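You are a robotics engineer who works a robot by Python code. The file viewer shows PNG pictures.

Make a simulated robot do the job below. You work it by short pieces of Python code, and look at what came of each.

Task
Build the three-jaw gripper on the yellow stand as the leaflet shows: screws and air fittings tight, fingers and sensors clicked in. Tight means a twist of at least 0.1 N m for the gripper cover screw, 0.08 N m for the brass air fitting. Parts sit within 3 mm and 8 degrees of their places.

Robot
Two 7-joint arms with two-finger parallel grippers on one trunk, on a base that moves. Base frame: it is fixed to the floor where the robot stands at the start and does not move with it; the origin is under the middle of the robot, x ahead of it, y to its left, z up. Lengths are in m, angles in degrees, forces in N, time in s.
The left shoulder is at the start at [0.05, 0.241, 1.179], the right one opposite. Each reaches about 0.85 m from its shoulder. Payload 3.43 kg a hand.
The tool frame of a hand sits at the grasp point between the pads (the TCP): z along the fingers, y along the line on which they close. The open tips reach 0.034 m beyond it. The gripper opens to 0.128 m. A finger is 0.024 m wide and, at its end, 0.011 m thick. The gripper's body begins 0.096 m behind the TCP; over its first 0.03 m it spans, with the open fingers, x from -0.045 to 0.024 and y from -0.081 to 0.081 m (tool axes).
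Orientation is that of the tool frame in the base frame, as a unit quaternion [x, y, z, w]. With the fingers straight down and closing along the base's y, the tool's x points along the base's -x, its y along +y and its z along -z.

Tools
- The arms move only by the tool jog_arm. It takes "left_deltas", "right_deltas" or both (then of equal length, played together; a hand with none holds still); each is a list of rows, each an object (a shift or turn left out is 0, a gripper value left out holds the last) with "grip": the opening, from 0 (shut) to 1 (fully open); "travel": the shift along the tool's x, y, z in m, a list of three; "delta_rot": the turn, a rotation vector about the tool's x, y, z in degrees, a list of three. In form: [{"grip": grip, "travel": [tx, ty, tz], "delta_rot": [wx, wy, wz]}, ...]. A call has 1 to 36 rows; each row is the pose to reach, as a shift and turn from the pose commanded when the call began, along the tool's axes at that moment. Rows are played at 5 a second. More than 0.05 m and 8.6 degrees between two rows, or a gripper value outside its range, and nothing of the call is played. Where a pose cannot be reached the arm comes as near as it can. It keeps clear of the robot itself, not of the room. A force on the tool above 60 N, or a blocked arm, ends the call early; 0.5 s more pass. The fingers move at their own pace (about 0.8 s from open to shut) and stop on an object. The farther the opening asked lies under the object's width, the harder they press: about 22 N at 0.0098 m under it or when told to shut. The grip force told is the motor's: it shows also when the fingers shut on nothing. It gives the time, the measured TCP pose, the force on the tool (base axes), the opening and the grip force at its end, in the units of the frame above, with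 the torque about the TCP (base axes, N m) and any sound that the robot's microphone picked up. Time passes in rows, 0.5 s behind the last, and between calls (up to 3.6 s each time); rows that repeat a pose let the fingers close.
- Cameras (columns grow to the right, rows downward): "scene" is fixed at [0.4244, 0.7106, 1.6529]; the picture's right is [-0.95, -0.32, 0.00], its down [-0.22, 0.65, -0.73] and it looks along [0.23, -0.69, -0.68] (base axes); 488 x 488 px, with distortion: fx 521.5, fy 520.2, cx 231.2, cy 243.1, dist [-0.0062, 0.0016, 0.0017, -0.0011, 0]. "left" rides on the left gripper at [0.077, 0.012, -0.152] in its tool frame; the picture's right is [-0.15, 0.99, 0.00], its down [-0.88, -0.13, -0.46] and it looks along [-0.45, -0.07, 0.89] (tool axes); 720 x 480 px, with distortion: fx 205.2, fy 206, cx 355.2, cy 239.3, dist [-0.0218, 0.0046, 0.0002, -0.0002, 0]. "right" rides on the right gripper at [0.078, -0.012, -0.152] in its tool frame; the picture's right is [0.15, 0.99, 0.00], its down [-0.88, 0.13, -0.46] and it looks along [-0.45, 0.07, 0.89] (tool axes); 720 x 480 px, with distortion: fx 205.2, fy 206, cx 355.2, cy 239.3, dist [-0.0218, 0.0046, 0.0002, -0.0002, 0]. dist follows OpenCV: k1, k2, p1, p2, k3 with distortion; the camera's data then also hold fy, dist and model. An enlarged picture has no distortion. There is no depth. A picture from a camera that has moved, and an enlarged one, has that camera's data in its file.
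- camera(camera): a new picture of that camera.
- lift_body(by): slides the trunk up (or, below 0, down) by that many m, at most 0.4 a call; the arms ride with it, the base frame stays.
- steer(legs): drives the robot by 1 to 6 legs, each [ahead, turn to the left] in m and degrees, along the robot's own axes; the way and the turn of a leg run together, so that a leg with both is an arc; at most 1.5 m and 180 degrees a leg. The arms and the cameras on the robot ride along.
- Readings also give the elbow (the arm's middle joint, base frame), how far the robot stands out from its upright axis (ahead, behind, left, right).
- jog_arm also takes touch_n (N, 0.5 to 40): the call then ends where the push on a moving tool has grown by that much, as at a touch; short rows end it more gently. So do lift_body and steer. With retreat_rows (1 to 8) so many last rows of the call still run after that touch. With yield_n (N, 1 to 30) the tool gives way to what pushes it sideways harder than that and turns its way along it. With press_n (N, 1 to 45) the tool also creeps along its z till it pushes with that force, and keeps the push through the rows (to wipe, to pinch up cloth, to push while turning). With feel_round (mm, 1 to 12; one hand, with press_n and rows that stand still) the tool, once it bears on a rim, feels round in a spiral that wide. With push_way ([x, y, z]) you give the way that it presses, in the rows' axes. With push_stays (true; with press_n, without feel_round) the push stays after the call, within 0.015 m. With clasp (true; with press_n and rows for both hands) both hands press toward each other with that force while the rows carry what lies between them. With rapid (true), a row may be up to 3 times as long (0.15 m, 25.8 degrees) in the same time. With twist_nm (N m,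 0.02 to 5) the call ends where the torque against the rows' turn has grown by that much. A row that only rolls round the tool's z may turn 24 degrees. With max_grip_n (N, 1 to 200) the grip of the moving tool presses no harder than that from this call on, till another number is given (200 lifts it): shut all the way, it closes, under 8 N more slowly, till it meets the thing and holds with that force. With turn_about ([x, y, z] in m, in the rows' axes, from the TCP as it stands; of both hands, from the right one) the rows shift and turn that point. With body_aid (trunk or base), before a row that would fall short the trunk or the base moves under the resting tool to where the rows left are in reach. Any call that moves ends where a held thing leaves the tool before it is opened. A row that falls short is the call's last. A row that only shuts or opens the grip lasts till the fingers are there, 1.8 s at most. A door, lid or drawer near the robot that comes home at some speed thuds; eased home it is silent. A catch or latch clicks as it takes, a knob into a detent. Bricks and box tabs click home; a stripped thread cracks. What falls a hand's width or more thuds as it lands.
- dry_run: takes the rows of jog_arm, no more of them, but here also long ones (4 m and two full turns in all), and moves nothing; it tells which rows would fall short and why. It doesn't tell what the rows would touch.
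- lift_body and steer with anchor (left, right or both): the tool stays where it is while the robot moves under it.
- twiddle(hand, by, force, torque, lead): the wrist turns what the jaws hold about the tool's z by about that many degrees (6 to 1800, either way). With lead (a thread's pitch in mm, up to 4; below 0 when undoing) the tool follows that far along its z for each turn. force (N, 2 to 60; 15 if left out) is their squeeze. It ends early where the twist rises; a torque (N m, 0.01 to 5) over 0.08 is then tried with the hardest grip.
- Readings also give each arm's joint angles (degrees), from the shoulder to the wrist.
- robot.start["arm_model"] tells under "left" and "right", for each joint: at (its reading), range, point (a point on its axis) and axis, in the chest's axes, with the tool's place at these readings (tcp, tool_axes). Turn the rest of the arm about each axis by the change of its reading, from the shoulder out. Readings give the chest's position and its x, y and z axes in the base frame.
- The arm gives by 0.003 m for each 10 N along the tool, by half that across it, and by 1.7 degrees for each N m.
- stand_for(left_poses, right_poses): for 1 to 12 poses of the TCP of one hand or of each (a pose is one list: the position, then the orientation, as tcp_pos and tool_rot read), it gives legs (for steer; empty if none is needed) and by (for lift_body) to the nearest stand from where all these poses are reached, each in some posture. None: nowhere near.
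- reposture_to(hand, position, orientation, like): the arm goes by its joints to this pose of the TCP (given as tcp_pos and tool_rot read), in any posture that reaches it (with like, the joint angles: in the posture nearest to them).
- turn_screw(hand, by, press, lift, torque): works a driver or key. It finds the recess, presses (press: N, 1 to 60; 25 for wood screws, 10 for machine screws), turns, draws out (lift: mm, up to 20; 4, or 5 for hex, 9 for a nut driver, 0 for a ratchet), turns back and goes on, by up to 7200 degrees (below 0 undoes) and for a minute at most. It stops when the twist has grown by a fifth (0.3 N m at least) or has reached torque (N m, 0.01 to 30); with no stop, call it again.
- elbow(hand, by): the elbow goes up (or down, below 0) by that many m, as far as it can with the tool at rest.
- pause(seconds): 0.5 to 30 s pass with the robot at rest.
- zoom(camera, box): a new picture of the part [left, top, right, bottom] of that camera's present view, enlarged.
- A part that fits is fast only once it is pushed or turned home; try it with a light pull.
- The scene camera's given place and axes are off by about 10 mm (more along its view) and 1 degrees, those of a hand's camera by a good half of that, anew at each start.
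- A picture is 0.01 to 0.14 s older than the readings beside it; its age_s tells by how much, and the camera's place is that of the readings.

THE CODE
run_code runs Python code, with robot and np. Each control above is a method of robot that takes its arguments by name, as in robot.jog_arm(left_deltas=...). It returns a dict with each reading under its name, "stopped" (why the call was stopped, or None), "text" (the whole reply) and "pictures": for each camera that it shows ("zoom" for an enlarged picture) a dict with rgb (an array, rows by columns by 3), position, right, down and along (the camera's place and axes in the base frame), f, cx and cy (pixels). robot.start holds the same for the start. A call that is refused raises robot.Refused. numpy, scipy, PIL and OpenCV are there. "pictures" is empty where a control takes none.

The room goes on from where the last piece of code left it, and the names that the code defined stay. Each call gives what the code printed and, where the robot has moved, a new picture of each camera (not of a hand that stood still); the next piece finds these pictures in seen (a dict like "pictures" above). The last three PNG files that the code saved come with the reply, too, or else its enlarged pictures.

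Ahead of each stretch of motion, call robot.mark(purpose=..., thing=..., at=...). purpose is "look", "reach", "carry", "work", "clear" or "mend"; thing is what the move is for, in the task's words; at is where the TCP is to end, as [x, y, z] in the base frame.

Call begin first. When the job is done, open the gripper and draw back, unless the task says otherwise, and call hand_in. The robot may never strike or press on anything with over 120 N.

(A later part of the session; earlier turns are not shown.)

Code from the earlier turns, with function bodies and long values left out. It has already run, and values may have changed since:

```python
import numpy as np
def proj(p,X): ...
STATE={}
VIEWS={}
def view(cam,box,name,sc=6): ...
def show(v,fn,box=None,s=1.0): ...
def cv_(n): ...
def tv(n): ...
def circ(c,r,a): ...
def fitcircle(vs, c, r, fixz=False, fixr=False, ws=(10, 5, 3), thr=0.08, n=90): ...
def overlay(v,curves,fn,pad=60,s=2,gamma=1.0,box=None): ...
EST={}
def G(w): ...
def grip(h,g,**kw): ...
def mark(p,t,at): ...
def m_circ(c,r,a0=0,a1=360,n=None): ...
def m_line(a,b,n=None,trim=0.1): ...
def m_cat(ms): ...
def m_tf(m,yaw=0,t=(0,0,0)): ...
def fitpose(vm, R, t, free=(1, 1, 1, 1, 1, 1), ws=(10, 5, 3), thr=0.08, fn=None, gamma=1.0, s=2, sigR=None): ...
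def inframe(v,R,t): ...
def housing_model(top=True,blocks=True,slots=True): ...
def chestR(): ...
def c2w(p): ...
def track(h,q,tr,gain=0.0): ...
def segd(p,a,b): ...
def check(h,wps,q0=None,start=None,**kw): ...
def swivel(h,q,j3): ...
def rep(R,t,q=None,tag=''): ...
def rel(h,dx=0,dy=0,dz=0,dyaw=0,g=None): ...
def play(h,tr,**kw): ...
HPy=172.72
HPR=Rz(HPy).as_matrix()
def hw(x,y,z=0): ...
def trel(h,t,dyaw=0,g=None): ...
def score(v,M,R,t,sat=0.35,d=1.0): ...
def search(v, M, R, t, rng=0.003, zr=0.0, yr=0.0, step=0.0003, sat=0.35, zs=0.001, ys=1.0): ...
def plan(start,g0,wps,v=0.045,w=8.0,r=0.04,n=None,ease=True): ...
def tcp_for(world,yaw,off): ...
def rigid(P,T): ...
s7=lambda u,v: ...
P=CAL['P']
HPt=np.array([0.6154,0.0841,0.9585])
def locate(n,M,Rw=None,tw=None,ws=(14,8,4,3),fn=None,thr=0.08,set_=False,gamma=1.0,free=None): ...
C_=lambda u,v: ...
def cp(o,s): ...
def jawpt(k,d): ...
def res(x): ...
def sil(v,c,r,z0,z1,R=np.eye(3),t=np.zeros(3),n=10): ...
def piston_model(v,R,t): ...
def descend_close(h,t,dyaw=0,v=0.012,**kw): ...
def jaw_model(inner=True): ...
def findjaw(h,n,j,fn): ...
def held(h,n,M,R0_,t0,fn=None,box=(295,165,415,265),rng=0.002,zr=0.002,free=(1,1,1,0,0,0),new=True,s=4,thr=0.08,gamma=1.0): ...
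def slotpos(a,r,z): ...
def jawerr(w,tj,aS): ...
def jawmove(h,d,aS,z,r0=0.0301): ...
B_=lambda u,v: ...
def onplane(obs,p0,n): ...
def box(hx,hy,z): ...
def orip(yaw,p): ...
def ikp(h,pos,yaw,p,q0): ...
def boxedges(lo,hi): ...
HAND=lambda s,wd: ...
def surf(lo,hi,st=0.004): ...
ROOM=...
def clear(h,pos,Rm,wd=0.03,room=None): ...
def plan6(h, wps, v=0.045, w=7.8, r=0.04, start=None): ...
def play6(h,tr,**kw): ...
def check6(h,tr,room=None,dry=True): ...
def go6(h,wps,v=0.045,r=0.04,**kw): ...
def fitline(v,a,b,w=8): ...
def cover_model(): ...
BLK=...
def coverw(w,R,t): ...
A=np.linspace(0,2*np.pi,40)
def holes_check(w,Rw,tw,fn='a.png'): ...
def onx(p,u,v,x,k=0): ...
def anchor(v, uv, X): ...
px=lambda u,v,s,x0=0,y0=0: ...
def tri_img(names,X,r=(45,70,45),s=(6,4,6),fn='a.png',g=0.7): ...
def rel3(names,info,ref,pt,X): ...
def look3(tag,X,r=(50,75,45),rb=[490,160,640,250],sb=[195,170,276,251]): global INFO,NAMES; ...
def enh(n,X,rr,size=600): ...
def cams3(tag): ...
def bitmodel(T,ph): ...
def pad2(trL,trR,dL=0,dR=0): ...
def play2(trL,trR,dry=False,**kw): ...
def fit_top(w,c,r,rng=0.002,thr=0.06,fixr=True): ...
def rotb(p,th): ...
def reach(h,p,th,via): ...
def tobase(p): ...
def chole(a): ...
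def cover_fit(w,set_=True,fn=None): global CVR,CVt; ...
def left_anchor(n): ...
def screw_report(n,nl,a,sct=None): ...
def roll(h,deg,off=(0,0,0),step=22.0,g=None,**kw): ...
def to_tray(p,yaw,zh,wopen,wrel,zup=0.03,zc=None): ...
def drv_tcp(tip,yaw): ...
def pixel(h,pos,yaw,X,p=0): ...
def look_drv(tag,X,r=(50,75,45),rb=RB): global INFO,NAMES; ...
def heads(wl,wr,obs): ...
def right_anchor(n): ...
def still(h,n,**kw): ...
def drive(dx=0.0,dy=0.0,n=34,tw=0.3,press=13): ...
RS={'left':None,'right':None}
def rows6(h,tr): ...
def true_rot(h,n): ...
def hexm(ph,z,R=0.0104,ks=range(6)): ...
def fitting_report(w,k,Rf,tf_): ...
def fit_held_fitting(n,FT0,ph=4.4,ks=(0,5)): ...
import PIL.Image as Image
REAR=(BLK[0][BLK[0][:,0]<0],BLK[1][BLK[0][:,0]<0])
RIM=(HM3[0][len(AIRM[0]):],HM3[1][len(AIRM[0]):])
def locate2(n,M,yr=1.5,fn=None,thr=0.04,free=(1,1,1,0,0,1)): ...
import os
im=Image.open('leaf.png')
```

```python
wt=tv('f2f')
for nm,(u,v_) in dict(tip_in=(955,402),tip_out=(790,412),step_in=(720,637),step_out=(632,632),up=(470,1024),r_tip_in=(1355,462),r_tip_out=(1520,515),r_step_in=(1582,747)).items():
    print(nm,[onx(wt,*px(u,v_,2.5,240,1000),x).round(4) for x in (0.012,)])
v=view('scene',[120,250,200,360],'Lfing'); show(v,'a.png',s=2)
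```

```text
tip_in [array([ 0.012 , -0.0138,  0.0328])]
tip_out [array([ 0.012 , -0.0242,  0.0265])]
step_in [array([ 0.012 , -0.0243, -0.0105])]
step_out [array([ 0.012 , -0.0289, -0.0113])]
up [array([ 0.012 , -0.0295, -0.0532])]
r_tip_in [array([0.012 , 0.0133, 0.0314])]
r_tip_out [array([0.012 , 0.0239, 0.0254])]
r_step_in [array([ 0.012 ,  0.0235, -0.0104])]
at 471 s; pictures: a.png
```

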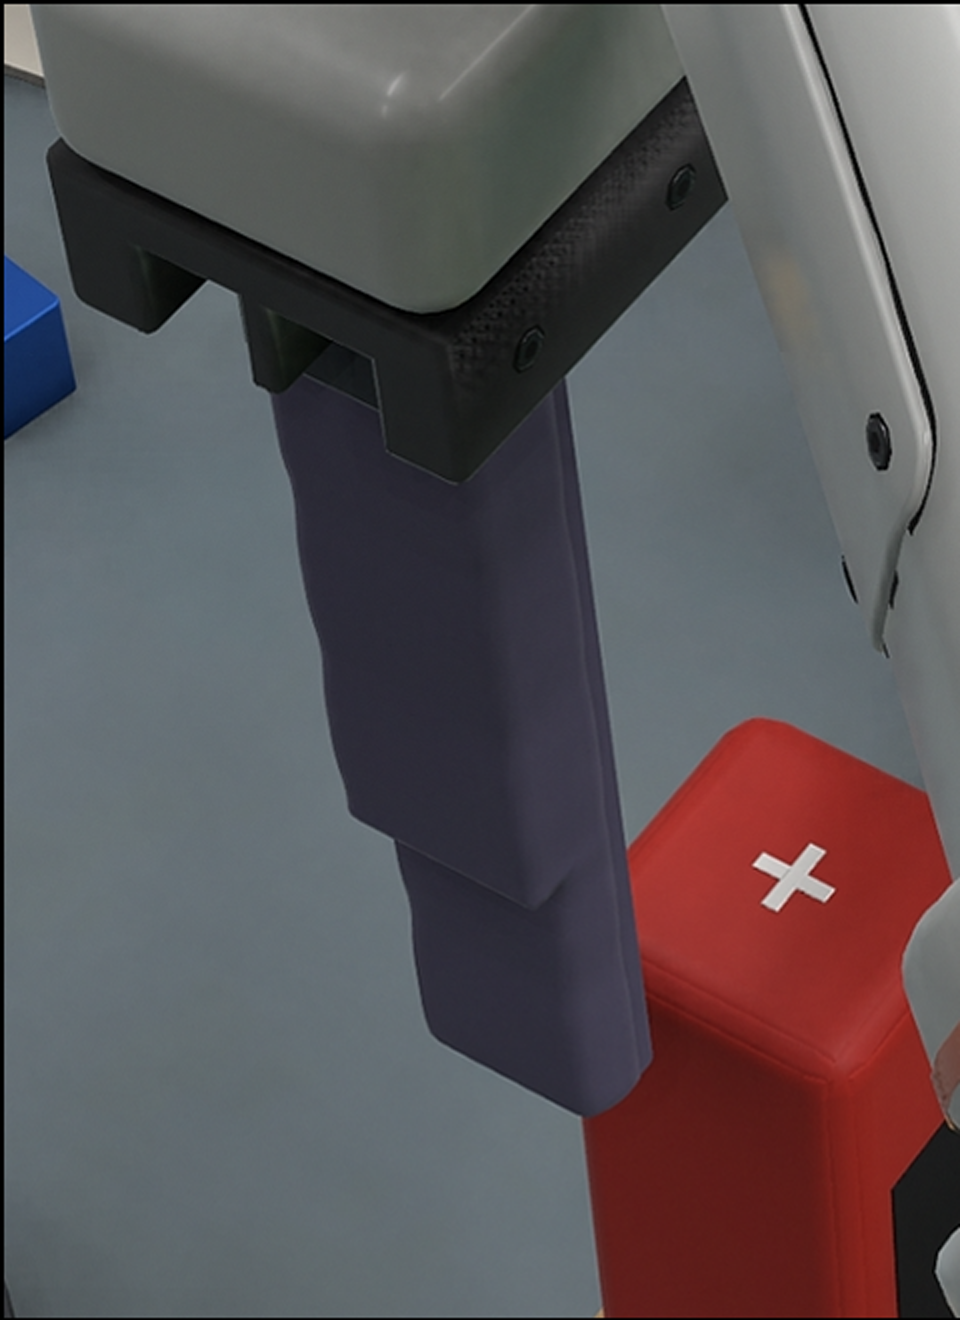

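```python
h='right'
true_rot(h,'f2f')
EST[h][:3]=cv_('f2f')['pt']
e=EST[h]; p=P['sen1']; SY=-187.5
wps=[(e[0],e[1],e[2]+0.03,e[3],G(0.026),0),(0.575,-0.04,1.03,-198,G(0.03),0),(p[0],p[1],0.985,SY,G(0.032),0),(p[0],p[1],0.945,SY,G(0.032),0)]
tr=plan6(h,wps,r=[0.012,0.06,0.025])
check6(h,tr)
print(tr.round(3))
```

```text
right start rot: yaw -207.02 tilt [-0.59  0.51]
13 rows, clearance {'red': 155, 'bar': 194, 'green': 159, 'block': 183}
every row is in reach
[[   0.534    0.074    0.999 -207.022    0.202    0.   ]
 [   0.539    0.059    1.017 -205.849    0.207    0.   ]
 [   0.553    0.022    1.022 -202.892    0.217    0.   ]
 [   0.567   -0.016    1.025 -199.954    0.227    0.   ]
 [   0.582   -0.052    1.022 -197.106    0.234    0.   ]
 [   0.598   -0.088    1.015 -194.404    0.24     0.   ]
 [   0.614   -0.123    1.003 -191.811    0.244    0.   ]
 [   0.631   -0.158    0.992 -189.221    0.247    0.   ]
 [   0.64    -0.178    0.977 -187.696    0.25     0.   ]
 [   0.641   -0.181    0.96  -187.5      0.25     0.   ]
 [   0.641   -0.181    0.95  -187.5      0.25     0.   ]
 [   0.641   -0.181    0.946 -187.5      0.25     0.   ]
 [   0.641   -0.181    0.945 -187.5      0.25     0.   ]]
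at 471 s; pictures: scene
```

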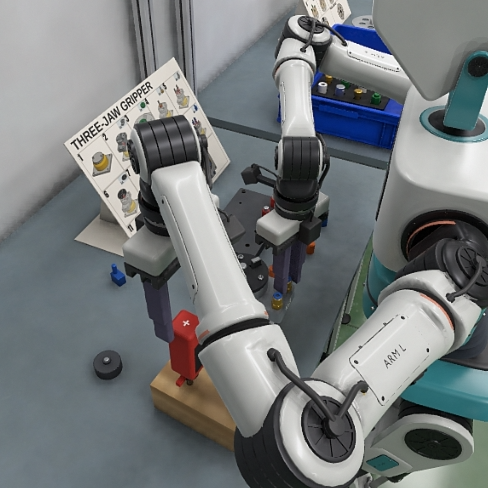

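```python
wps=[(e[0],e[1],e[2]+0.045,e[3],G(0.026),0),(0.575,-0.04,1.035,-198,G(0.03),0),(p[0],p[1],0.985,SY,G(0.032),0),(p[0],p[1],0.945,SY,G(0.032),0)]
tr=plan6(h,wps,r=[0.012,0.06,0.025],v=0.04)
print(tr[:4].round(3))
mark('reach','red sensor',(p[0],p[1],0.945))
r=play6(h,tr); RS[h]=None
v=view('right',[295,150,415,265],'se1_a'); show(v,'a.png',s=2)
```

```text
[[   0.534    0.074    0.998 -207.022    0.202    0.   ]
 [   0.534    0.073    1.024 -206.941    0.203    0.   ]
 [   0.546    0.04     1.031 -204.335    0.212    0.   ]
 [   0.559    0.005    1.033 -201.55     0.222    0.   ]]
t 474.3 | stopped: None
  right tcp [0.6418, -0.1791, 0.9447] yaw 172.66 tilt [-0.12 -0.11] est [   0.6414   -0.1806    0.945  -187.5   ] F [-0.1, 0.0, 0.0] T [0.02, -0.02, 0.0] w 0.0312 gf 0.0 q [96.5, 42.0, -97.0, 118.3, -86.9, 85.6, 81.7]
  >> right joints allow a turn about the tool's z of: [90.0, -250.0]
at 474 s; pictures: scene, right, a.png
```

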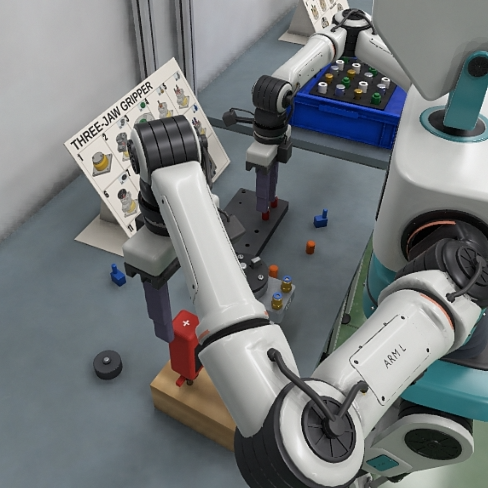

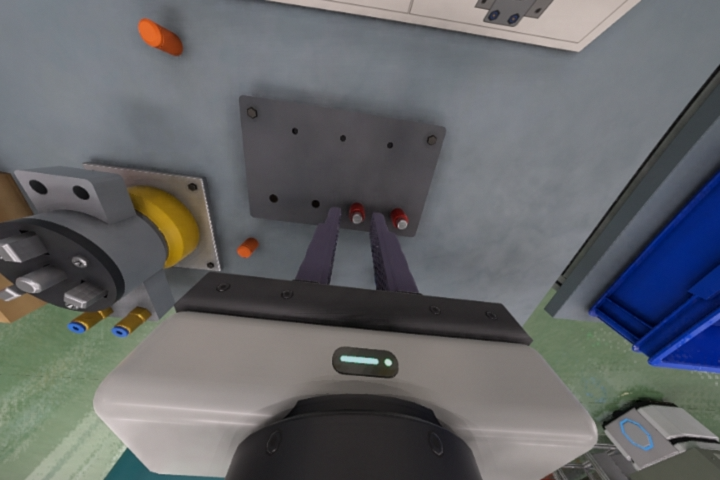

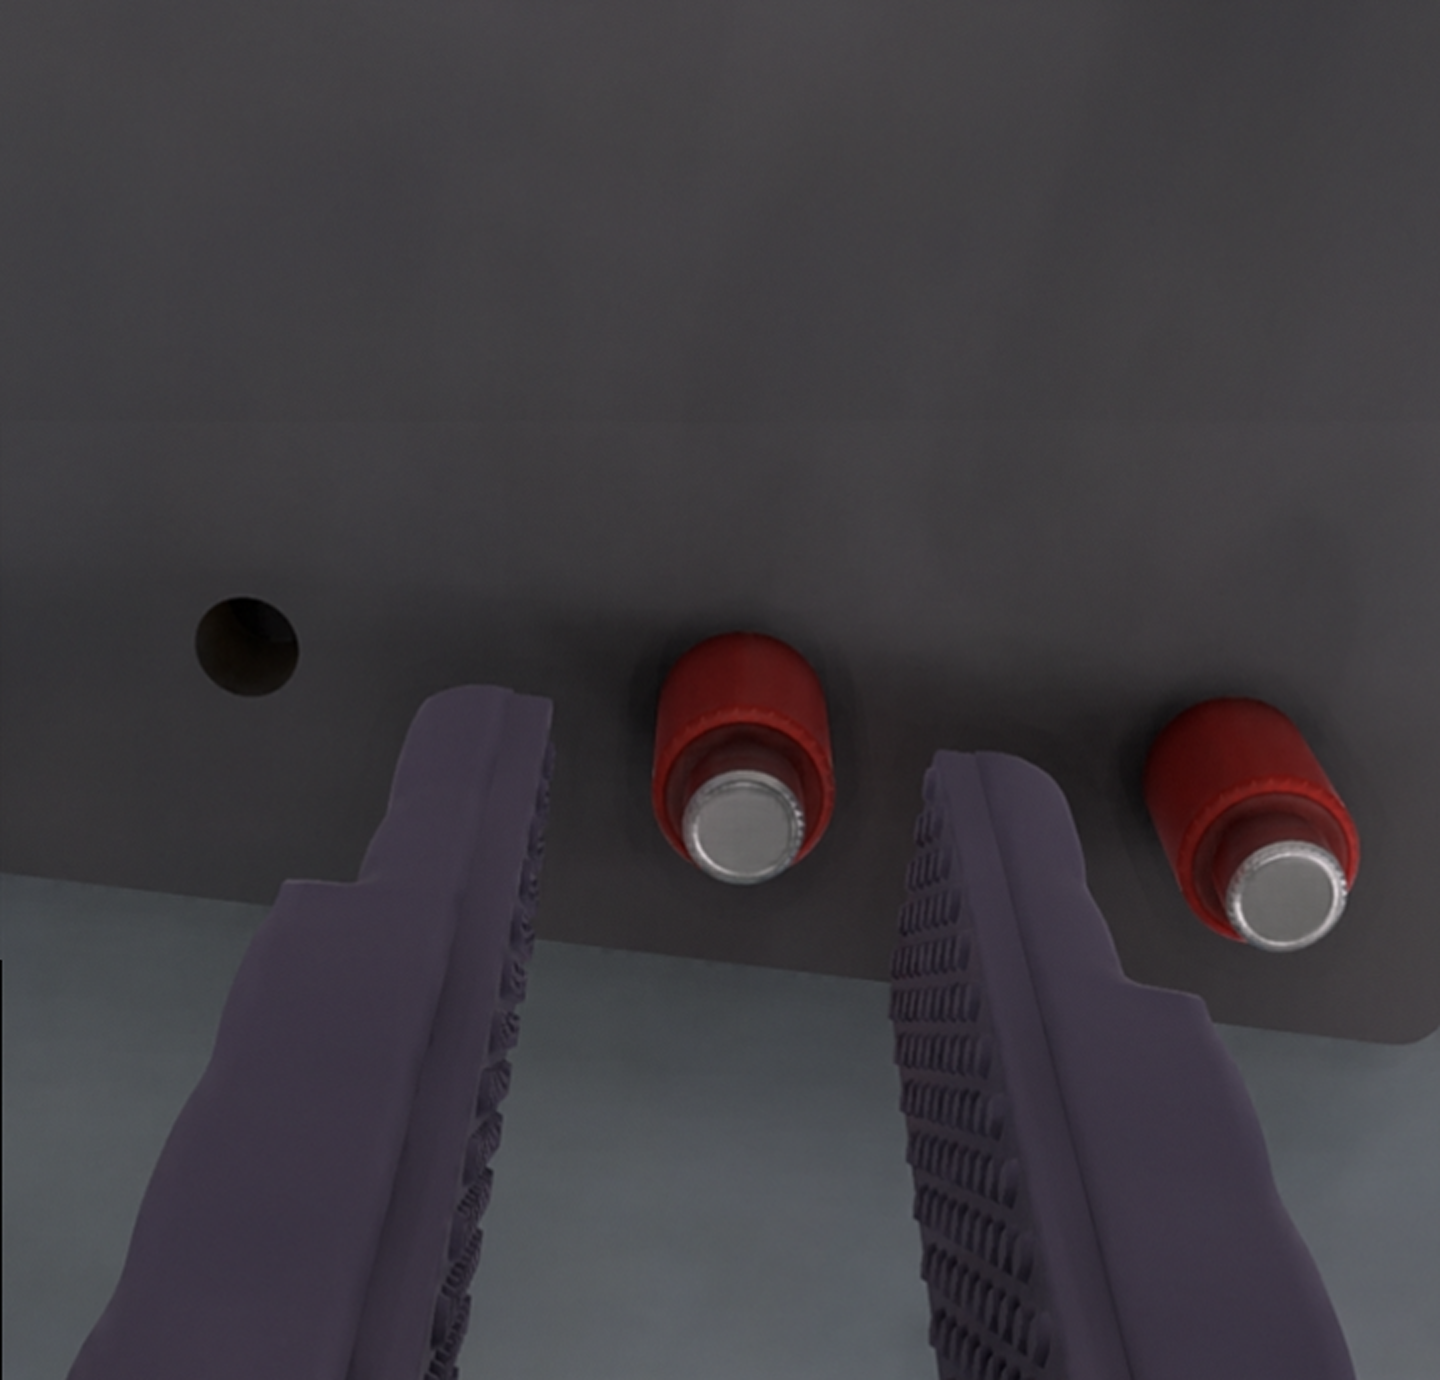

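```python
wt=tv('se1_a')
zt=STATE['right_tcp_pos'][2]
x,q,n=fit_top(wt,[0,0,zt-0.9025],0.0055,rng=0.003,fixr=False); print('top',x.round(5),q,n)
c=x[:3].copy()
xb,q,n=fitcircle([(wt,(-75,75))],[c[0],c[1],zt-0.8715],0.0085,fixz=True,ws=(8,4,2),thr=0.04); print('base',xb.round(5),q,n)
xr,q,n=fitcircle([(wt,(75,125,235,285))],[c[0],c[1],zt-0.892],0.0085,fixz=True,ws=(8,4,2),thr=0.04); print('red top',xr.round(5),q,n)
overlay(wt,[circ(x[:3],x[3],A),circ(xb[:3],xb[3],A),circ(xr[:3],xr[3],A)],'a.png',s=6,pad=30,gamma=0.7)
# the empty hole and both sensors in the world
w=cv_('se1_a')
print(fit_top(w,P['sen1']-[0,0,0.0004],0.0055,rng=0.003),fit_top(w,P['sen2']-[0,0,0.0004],0.0055,rng=0.003),w['pt'])
v=view('scene',[90,250,150,300],'finL2_s'); show(v,'b.png',s=3)
```

```text
top [-0.001   0.0016  0.0422  0.0055] 0.15 [86]
base [-0.001   0.0015  0.0732  0.0085] 0.09 [90]
red top [-0.0019  0.0017  0.0527  0.0086] 0.15 [148]
(array([ 0.641 , -0.1807,  0.9025,  0.0055]), 0.18, [87]) (array([ 0.6347, -0.2303,  0.9025,  0.0055]), 0.26, [75]) [ 0.6423 -0.1793  0.9447]
at 474 s; pictures: a.png, b.png
```

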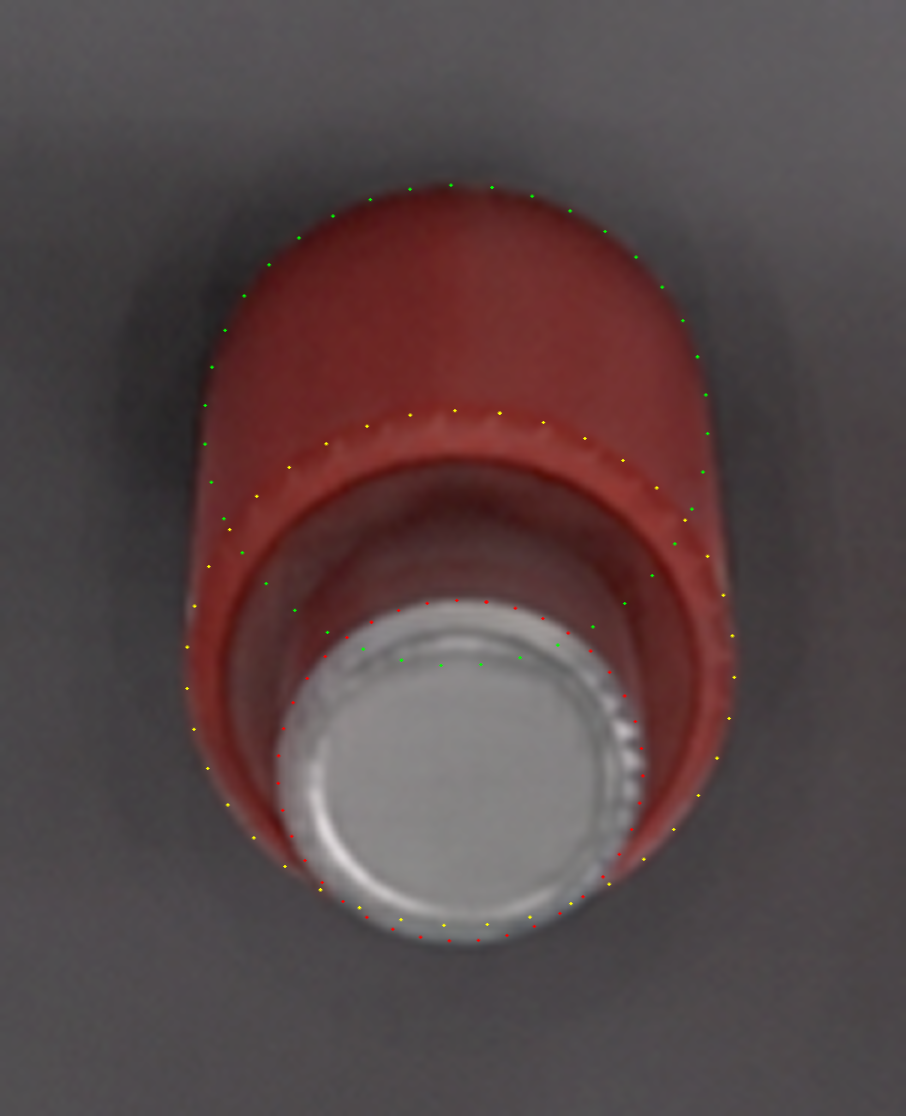

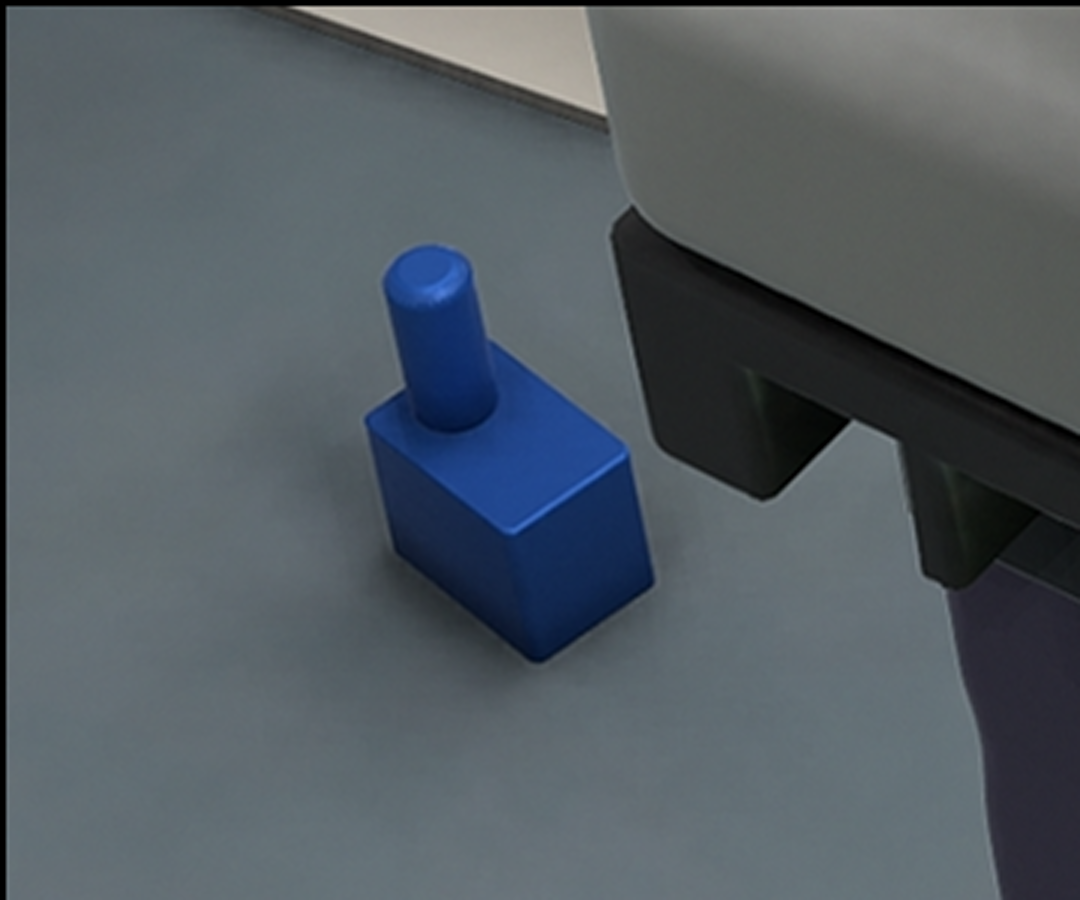

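```python
t_=(-0.001,0.0015,0.0345)
mark('reach','red sensor',trel(h,t_))
r=descend_close(h,t_,v=0.012)
v=view('right',[295,170,415,265],'se1_b')
def sensor_fit(n,z0,c0=(0,0),fn='a.png',free=(1,1,0,1,1,0)):
    wt=tv(n)
    M=m_cat([m_circ((0,0,0),0.0055,n=50),m_circ((0,0,0.031),0.0085,-55,55,n=30)])
    R,t,s=search(wt,M,np.eye(3),np.array([c0[0],c0[1],z0]),rng=0.002,step=0.0002)
    R,t,q=fitpose([(wt,M)],R,t,free=free,ws=(4,3),thr=0.04)
    overlay(wt,[M[0]@R.T+t],fn,s=5,pad=60,gamma=0.7)
    print('sensor top',t.round(5),'lean',np.degrees(R[:2,2]).round(2),'base',(t+R@[0,0,0.031]).round(5),q); return R,t
Rs_,ts_=sensor_fit('se1_b',STATE['right_tcp_pos'][2]-0.9025,free=(1,1,1,1,1,0))
```

```text
t 476.1 | stopped: None
  right tcp [0.6421, -0.1817, 0.9121] yaw 172.66 tilt [-0.12 -0.11] est [   0.6402   -0.182     0.9105 -187.5   ] F [-0.2, 0.4, -0.5] T [0.01, 0.02, 0.01] w 0.0158 gf 21.9 q [94.7, 41.8, -100.9, 118.3, -90.5, 81.7, 82.0]
  >> right joints allow a turn about the tool's z of: [90.0, -250.0]
sensor top [-0.0002 -0.0001  0.0068] lean [ 0.02 -0.24] base [-0.0001 -0.0002  0.0378] (0.23, 74, 80)
at 476 s; pictures: scene, right, a.png
```

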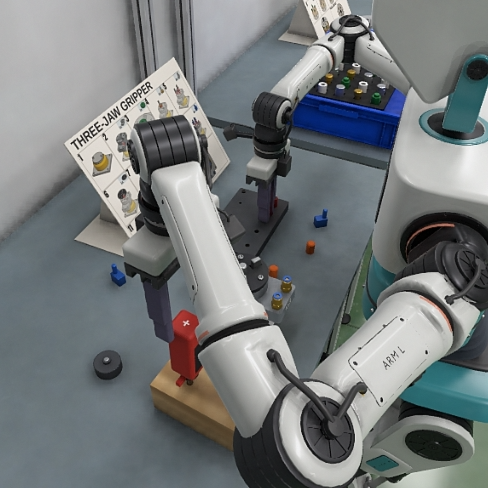

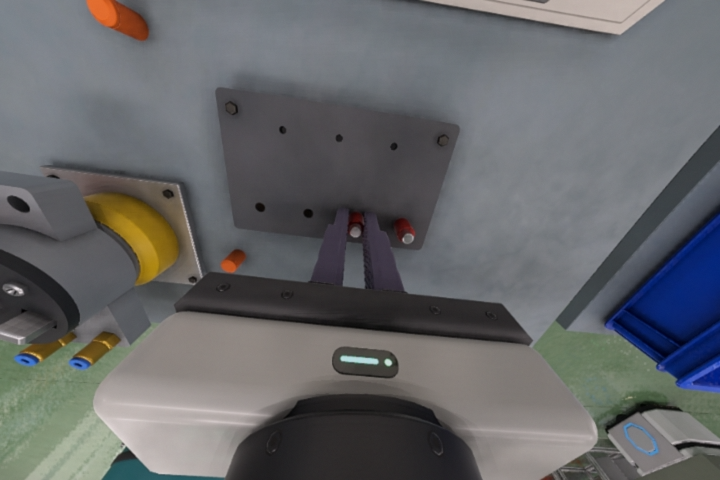

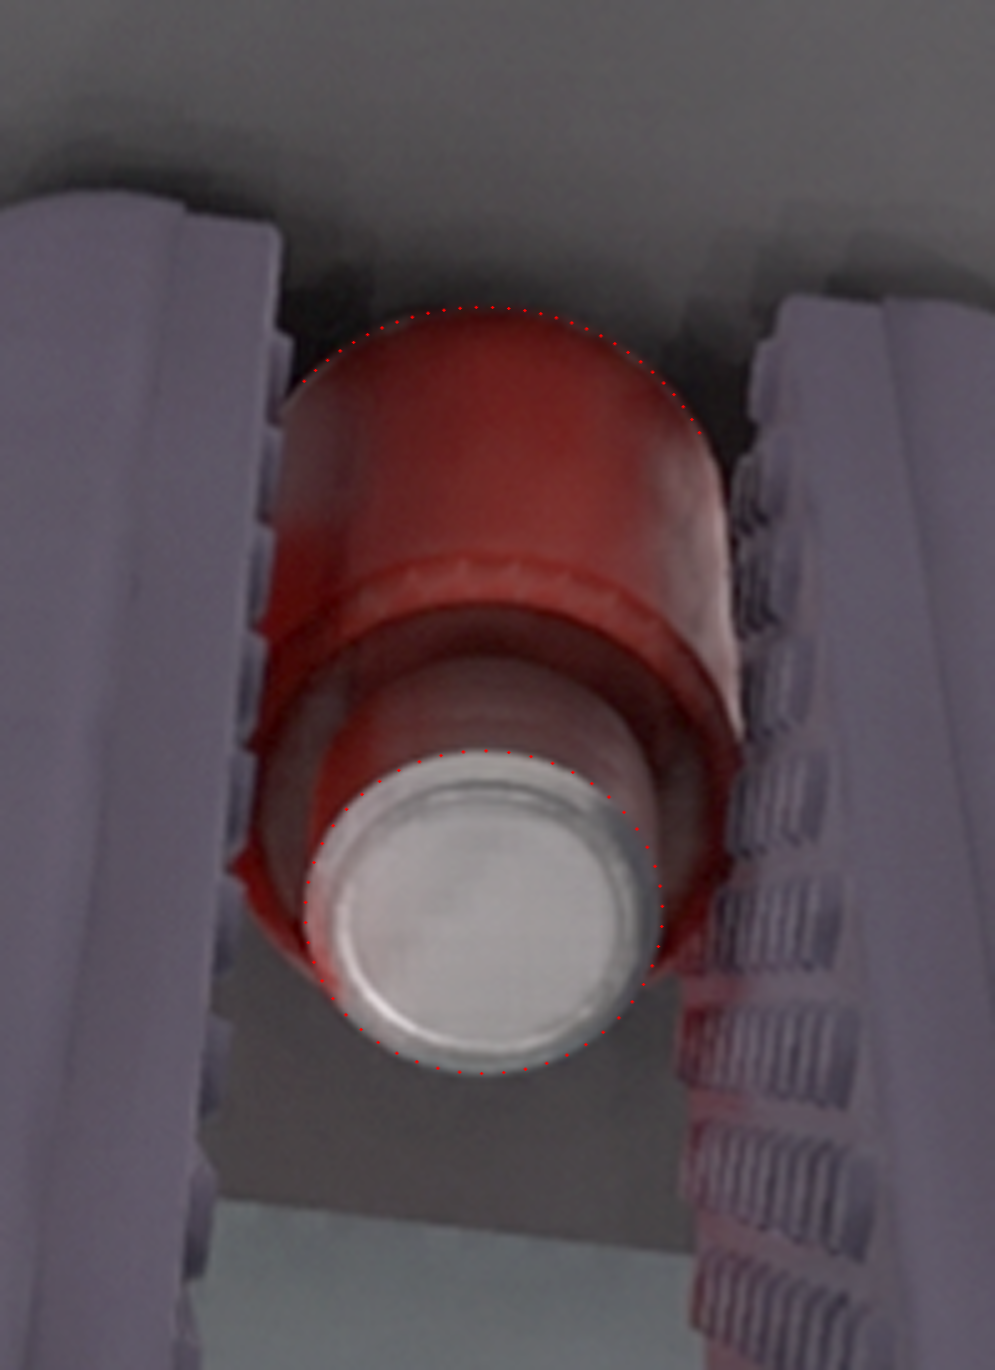

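```python
HPR_old,HPt_old,HPy_old=HPR.copy(),HPt.copy(),HPy
SEN={1:hw(-0.066,-0.017,-0.022),2:hw(-0.066,0.017,-0.022)}
print(SEN)
EST[h][:3]=(0.6412,-0.1808,0.9105)
e=EST[h]; p=SEN[1]
wps=[(e[0],e[1],e[2]+0.075,SY),(0.672,-0.03,1.04,SY),(p[0],p[1],1.035,SY),(p[0],p[1],1.001,SY)]
tr=plan6(h,[w_+(0.0,0.0) for w_ in wps],r=[0.035,0.06,0.02],v=0.04)
tr=np.vstack([np.r_[e[0],e[1],e[2]+0.004,SY,0,0],tr])
check6(h,tr,dry=False); print(tr[:,:3].round(3).tolist())
mark('carry','red sensor',(p[0],p[1],1.001))
r=play6(h,tr)
v=view('right',[280,165,430,290],'se1_c'); show(v,'a.png',s=2)
v=view('left',[170,150,300,290],'se1_cl'); show(v,'b.png',s=2)
```

```text
{1: array([0.683 , 0.0926, 0.9365]), 2: array([0.6787, 0.0589, 0.9365])}
15 rows, clearance {'red': 115, 'bar': 166, 'green': 173, 'block': 147}
[[0.641, -0.181, 0.914], [0.641, -0.181, 0.924], [0.641, -0.181, 0.952], [0.644, -0.166, 0.987], [0.651, -0.131, 1.004], [0.659, -0.094, 1.017], [0.666, -0.057, 1.029], [0.672, -0.019, 1.036], [0.677, 0.021, 1.038], [0.68, 0.06, 1.036], [0.682, 0.087, 1.032], [0.683, 0.093, 1.016], [0.683, 0.093, 1.006], [0.683, 0.093, 1.002], [0.683, 0.093, 1.001]]
t 479.4 | stopped: None
  right tcp [0.683, 0.0912, 1.0007] yaw 172.66 tilt [-0.12 -0.11] est [   0.683     0.0926    1.001  -187.5   ] F [-0.4, -0.4, -1.0] T [0.04, -0.04, 0.03] w 0.0158 gf 21.6 q [102.5, -10.0, -93.1, 70.0, -76.5, 89.4, 85.5]
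  >> right joints allow a turn about the tool's z of: [90.0, -250.0]
at 479 s; pictures: scene, right, a.png, b.png
```

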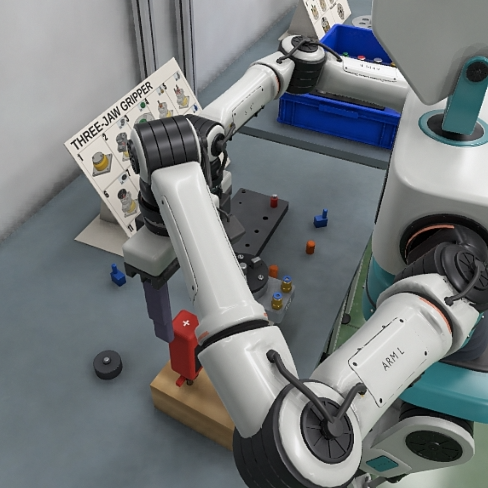

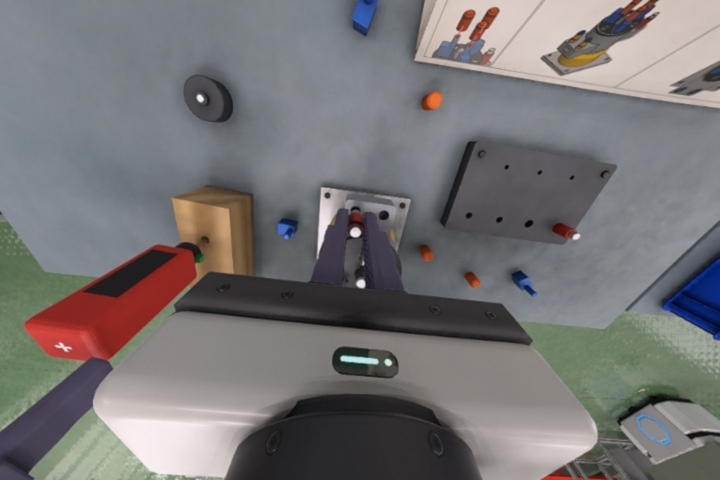

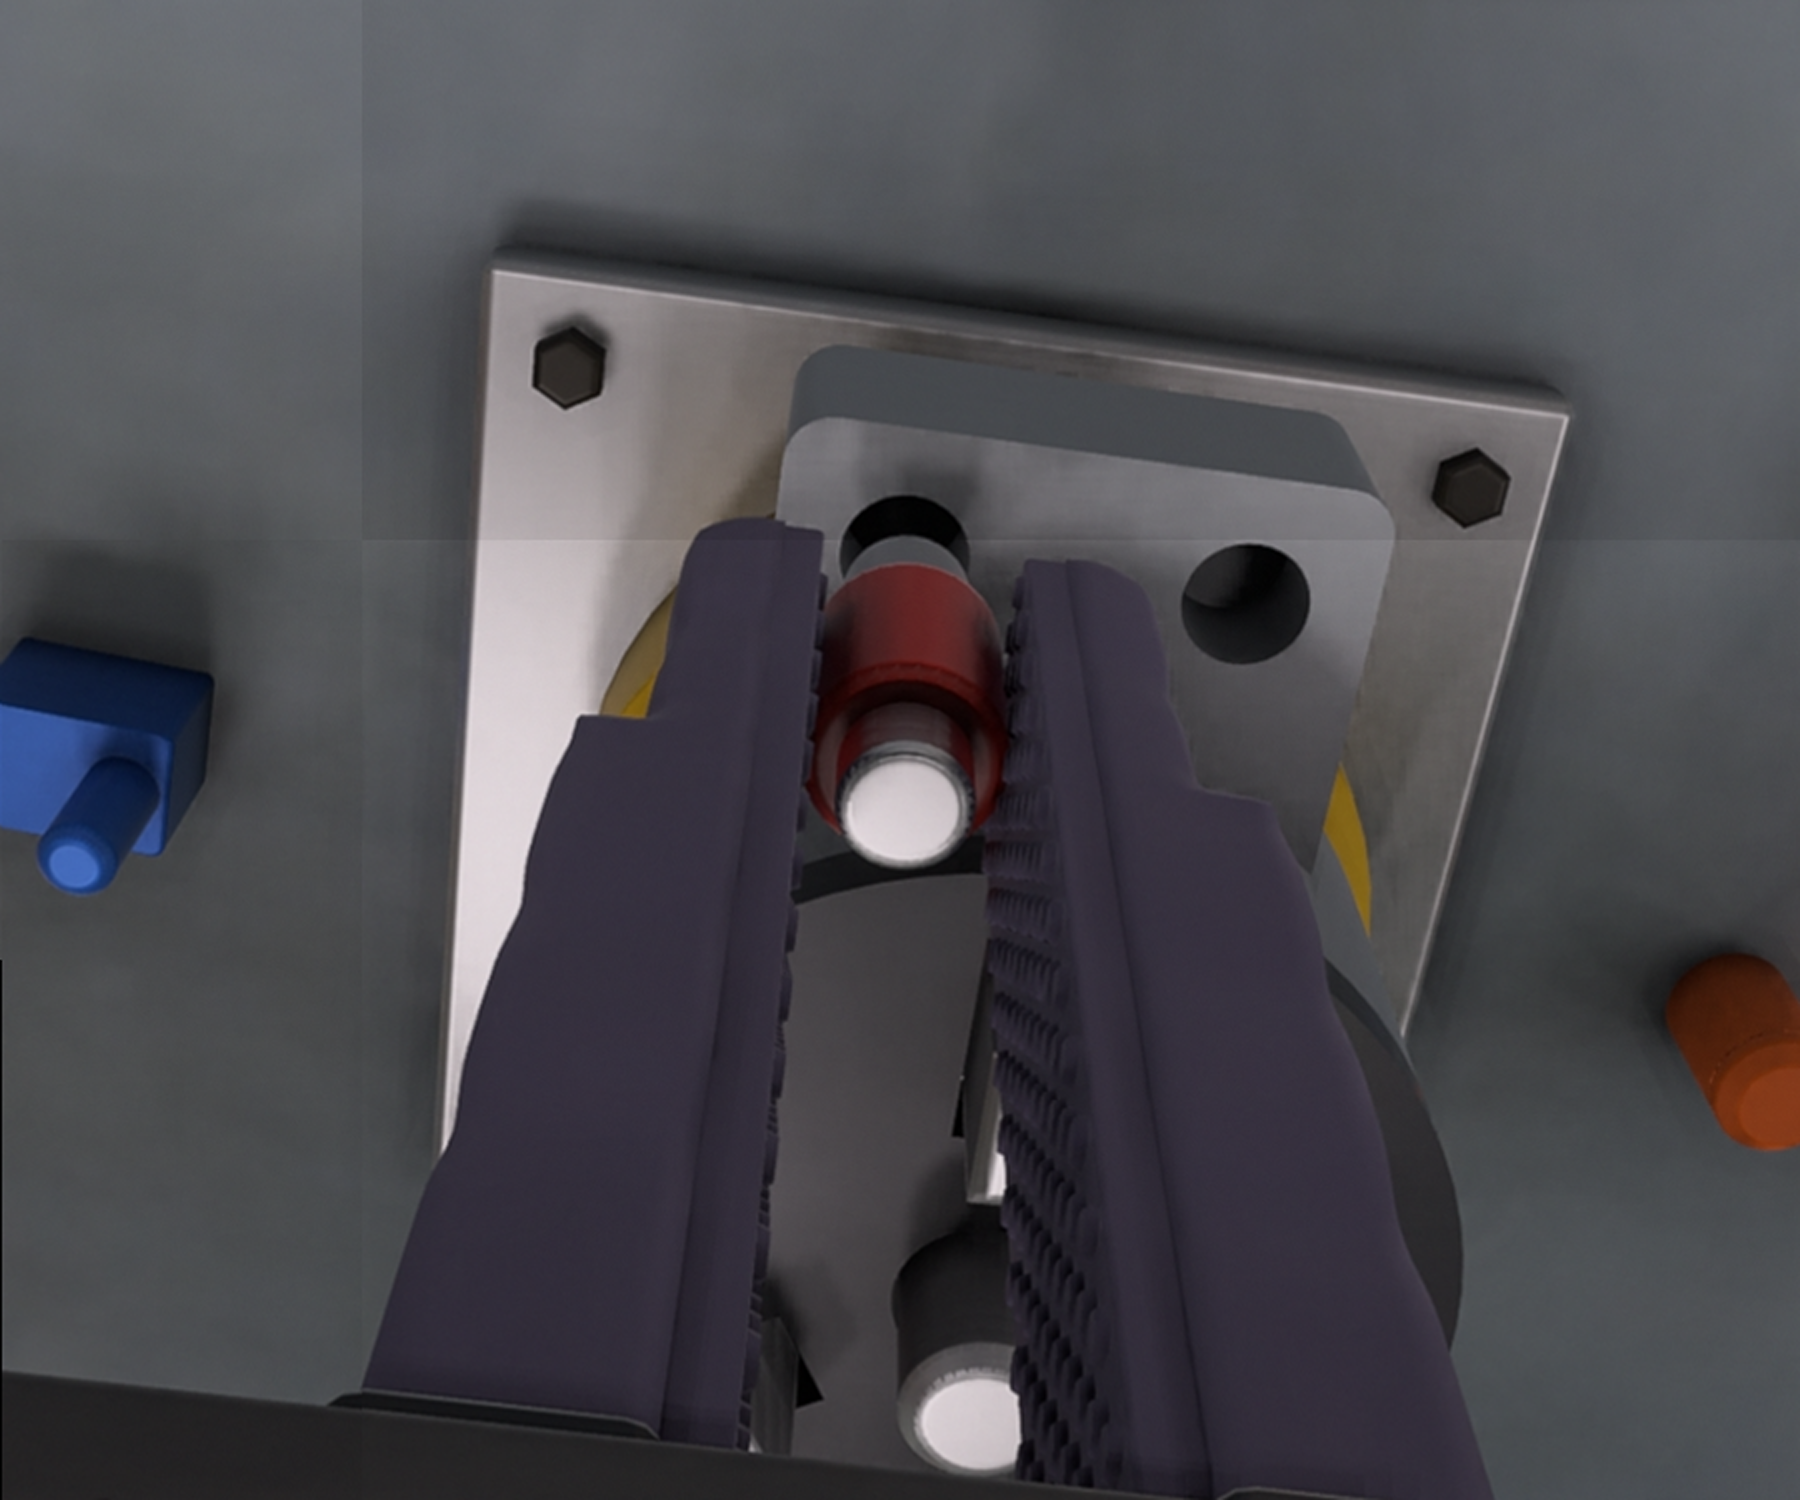

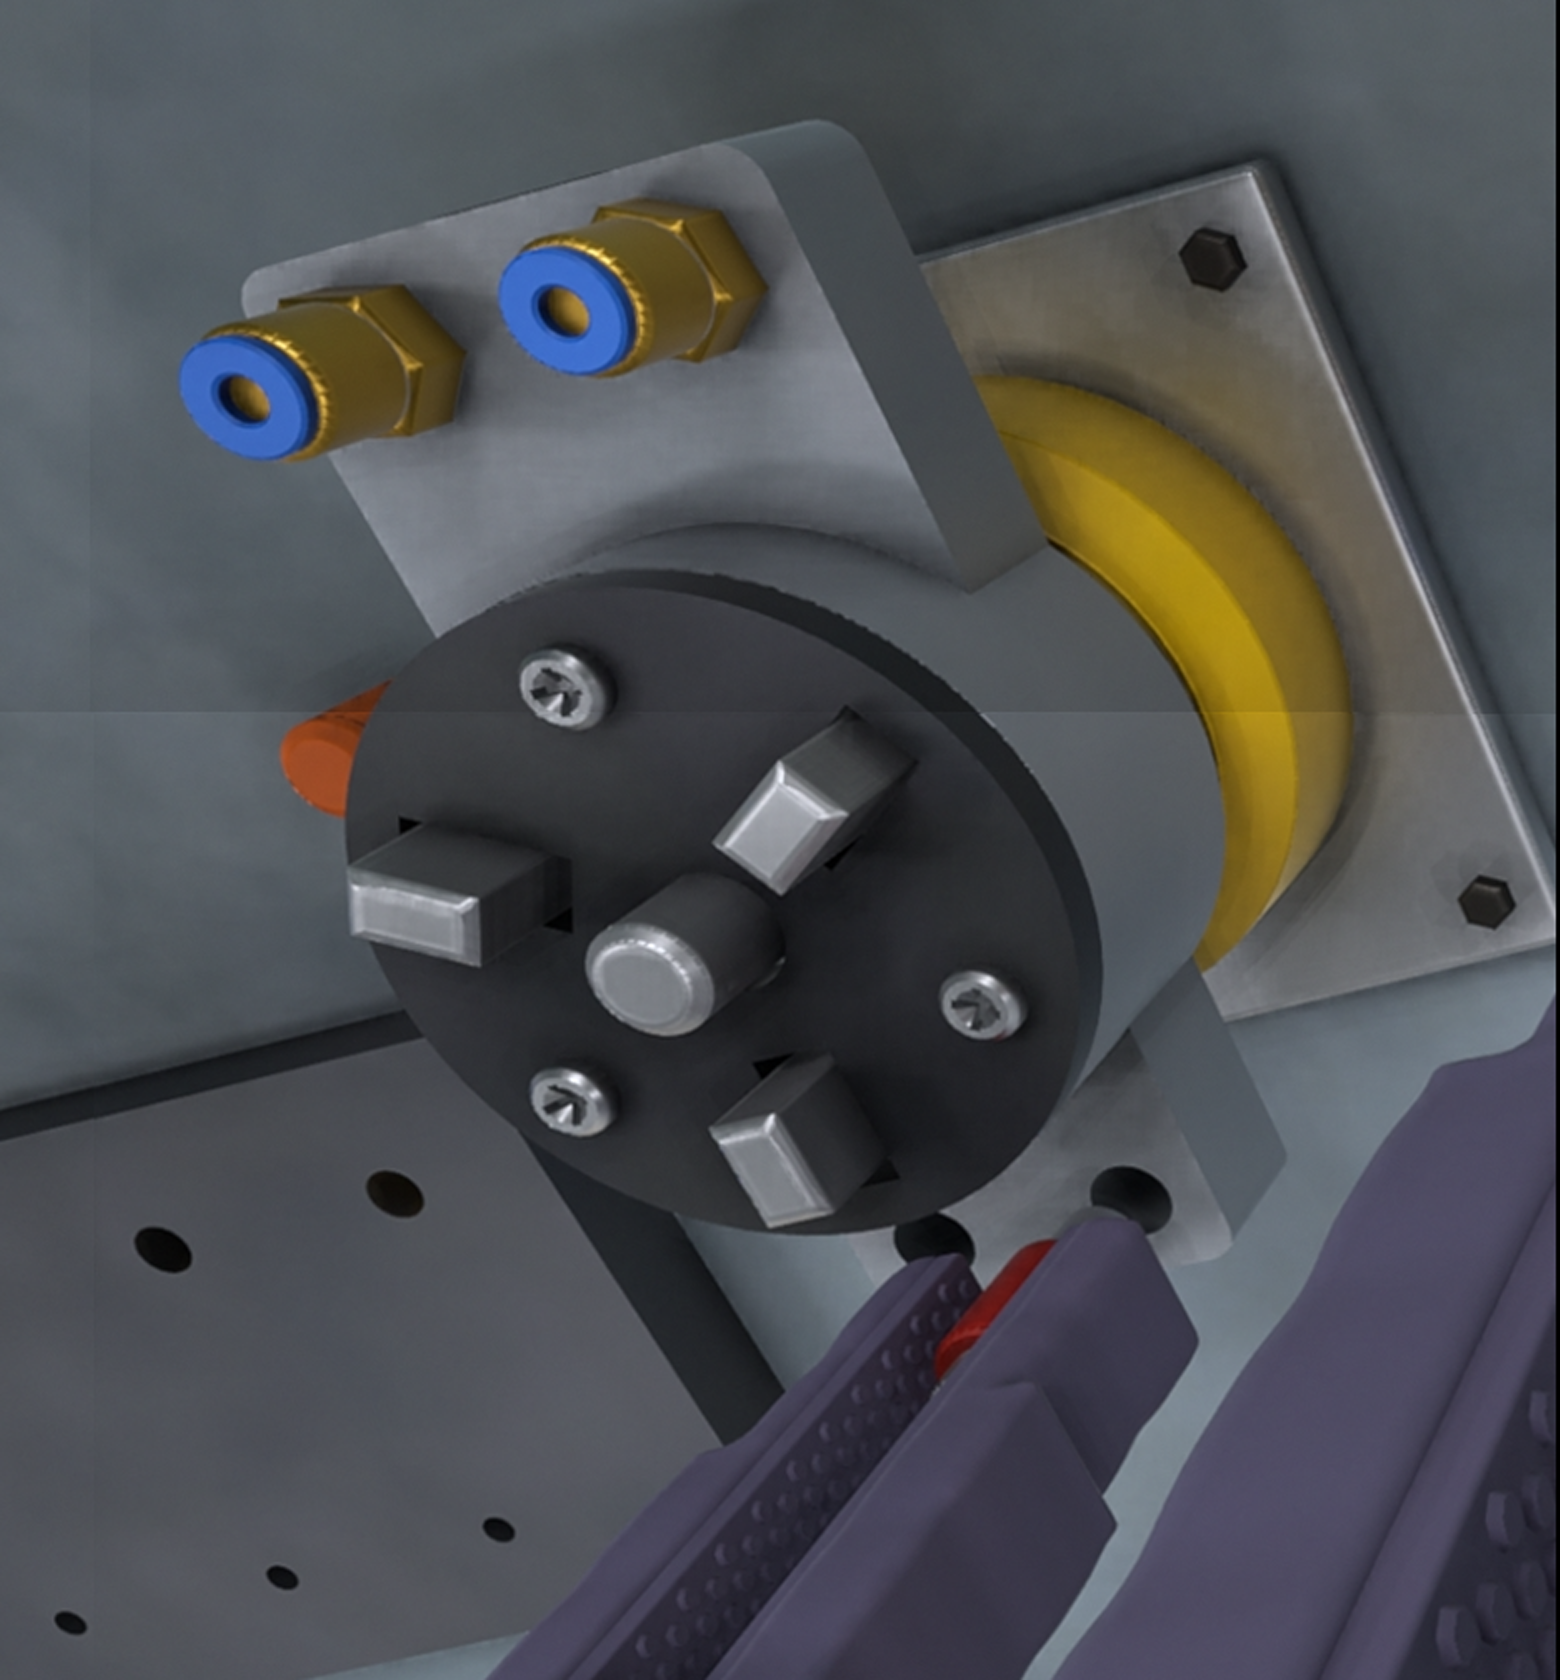

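```python
def rear_model(k):
    # parts of the rear block seen from behind while working at hole k
    s=-1 if k==1 else 1
    return m_cat([m_circ((-0.066,s*0.017,-0.022),0.0062,100,260,n=30),m_circ((-0.066,-s*0.017,-0.022),0.0062,n=40),m_line((-0.079,-0.024,-0.022),(-0.079,0.024,-0.022)),m_line((-0.074,-s*0.030,-0.022),(-0.045,-s*0.030,-0.022))])
print(np.unique(REAR[0][:,1].round(4))[[0,-1]],REAR[0][:,0].min())
RM1=rear_model(1)
v,R,t=locate2('se1_c',RM1,fn='a.png')
hole=R@[-0.066,-0.017,-0.022]+t
ht=v['Rt'].T@(hole-v['pt']); print('hole in tool',ht.round(5))
Rs_,ts_=sensor_fit('se1_c',0.0075,fn='b.png')
wt=tv('se1_c')
for z in (0.050,0.052,0.054,0.056,0.058):
    x,q,n=fitcircle([(wt,(-60,60))],[0,0,z],0.0058,fixz=True,ws=(5,3,2),thr=0.04); print(z,x.round(5),q,n)
vl,Rl,tl=locate2('se1_cl',m_cat([BLK,RIM]),fn='c.png')
```

```text
[-0.03  0.03] -0.079
se1_c housing at [-0.46  0.88 -0.37] yaw 172.01 (0.26, 134, 134)
hole in tool [-0.0005 -0.0003  0.0641]
sensor top [-0.0005 -0.      0.0075] lean [-0.21  0.15] base [-0.0006  0.0001  0.0385] (0.38, 59, 80)
0.05 [ 0.0008 -0.0003  0.05    0.0058] 0.08 [90]
0.052 [ 0.0001 -0.0002  0.052   0.0058] 0.07 [90]
0.054 [-0.0006 -0.0001  0.054   0.0059] 0.08 [90]
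0.056 [-0.0014  0.      0.056   0.006 ] 0.07 [90]
0.058 [-0.003   0.0001  0.058   0.0083] 0.41 [50]
se1_cl housing at [-0.37 -0.43  0.41] yaw 172.13 (0.36, 232, 316)
at 479 s; pictures: a.png, b.png, c.png
```

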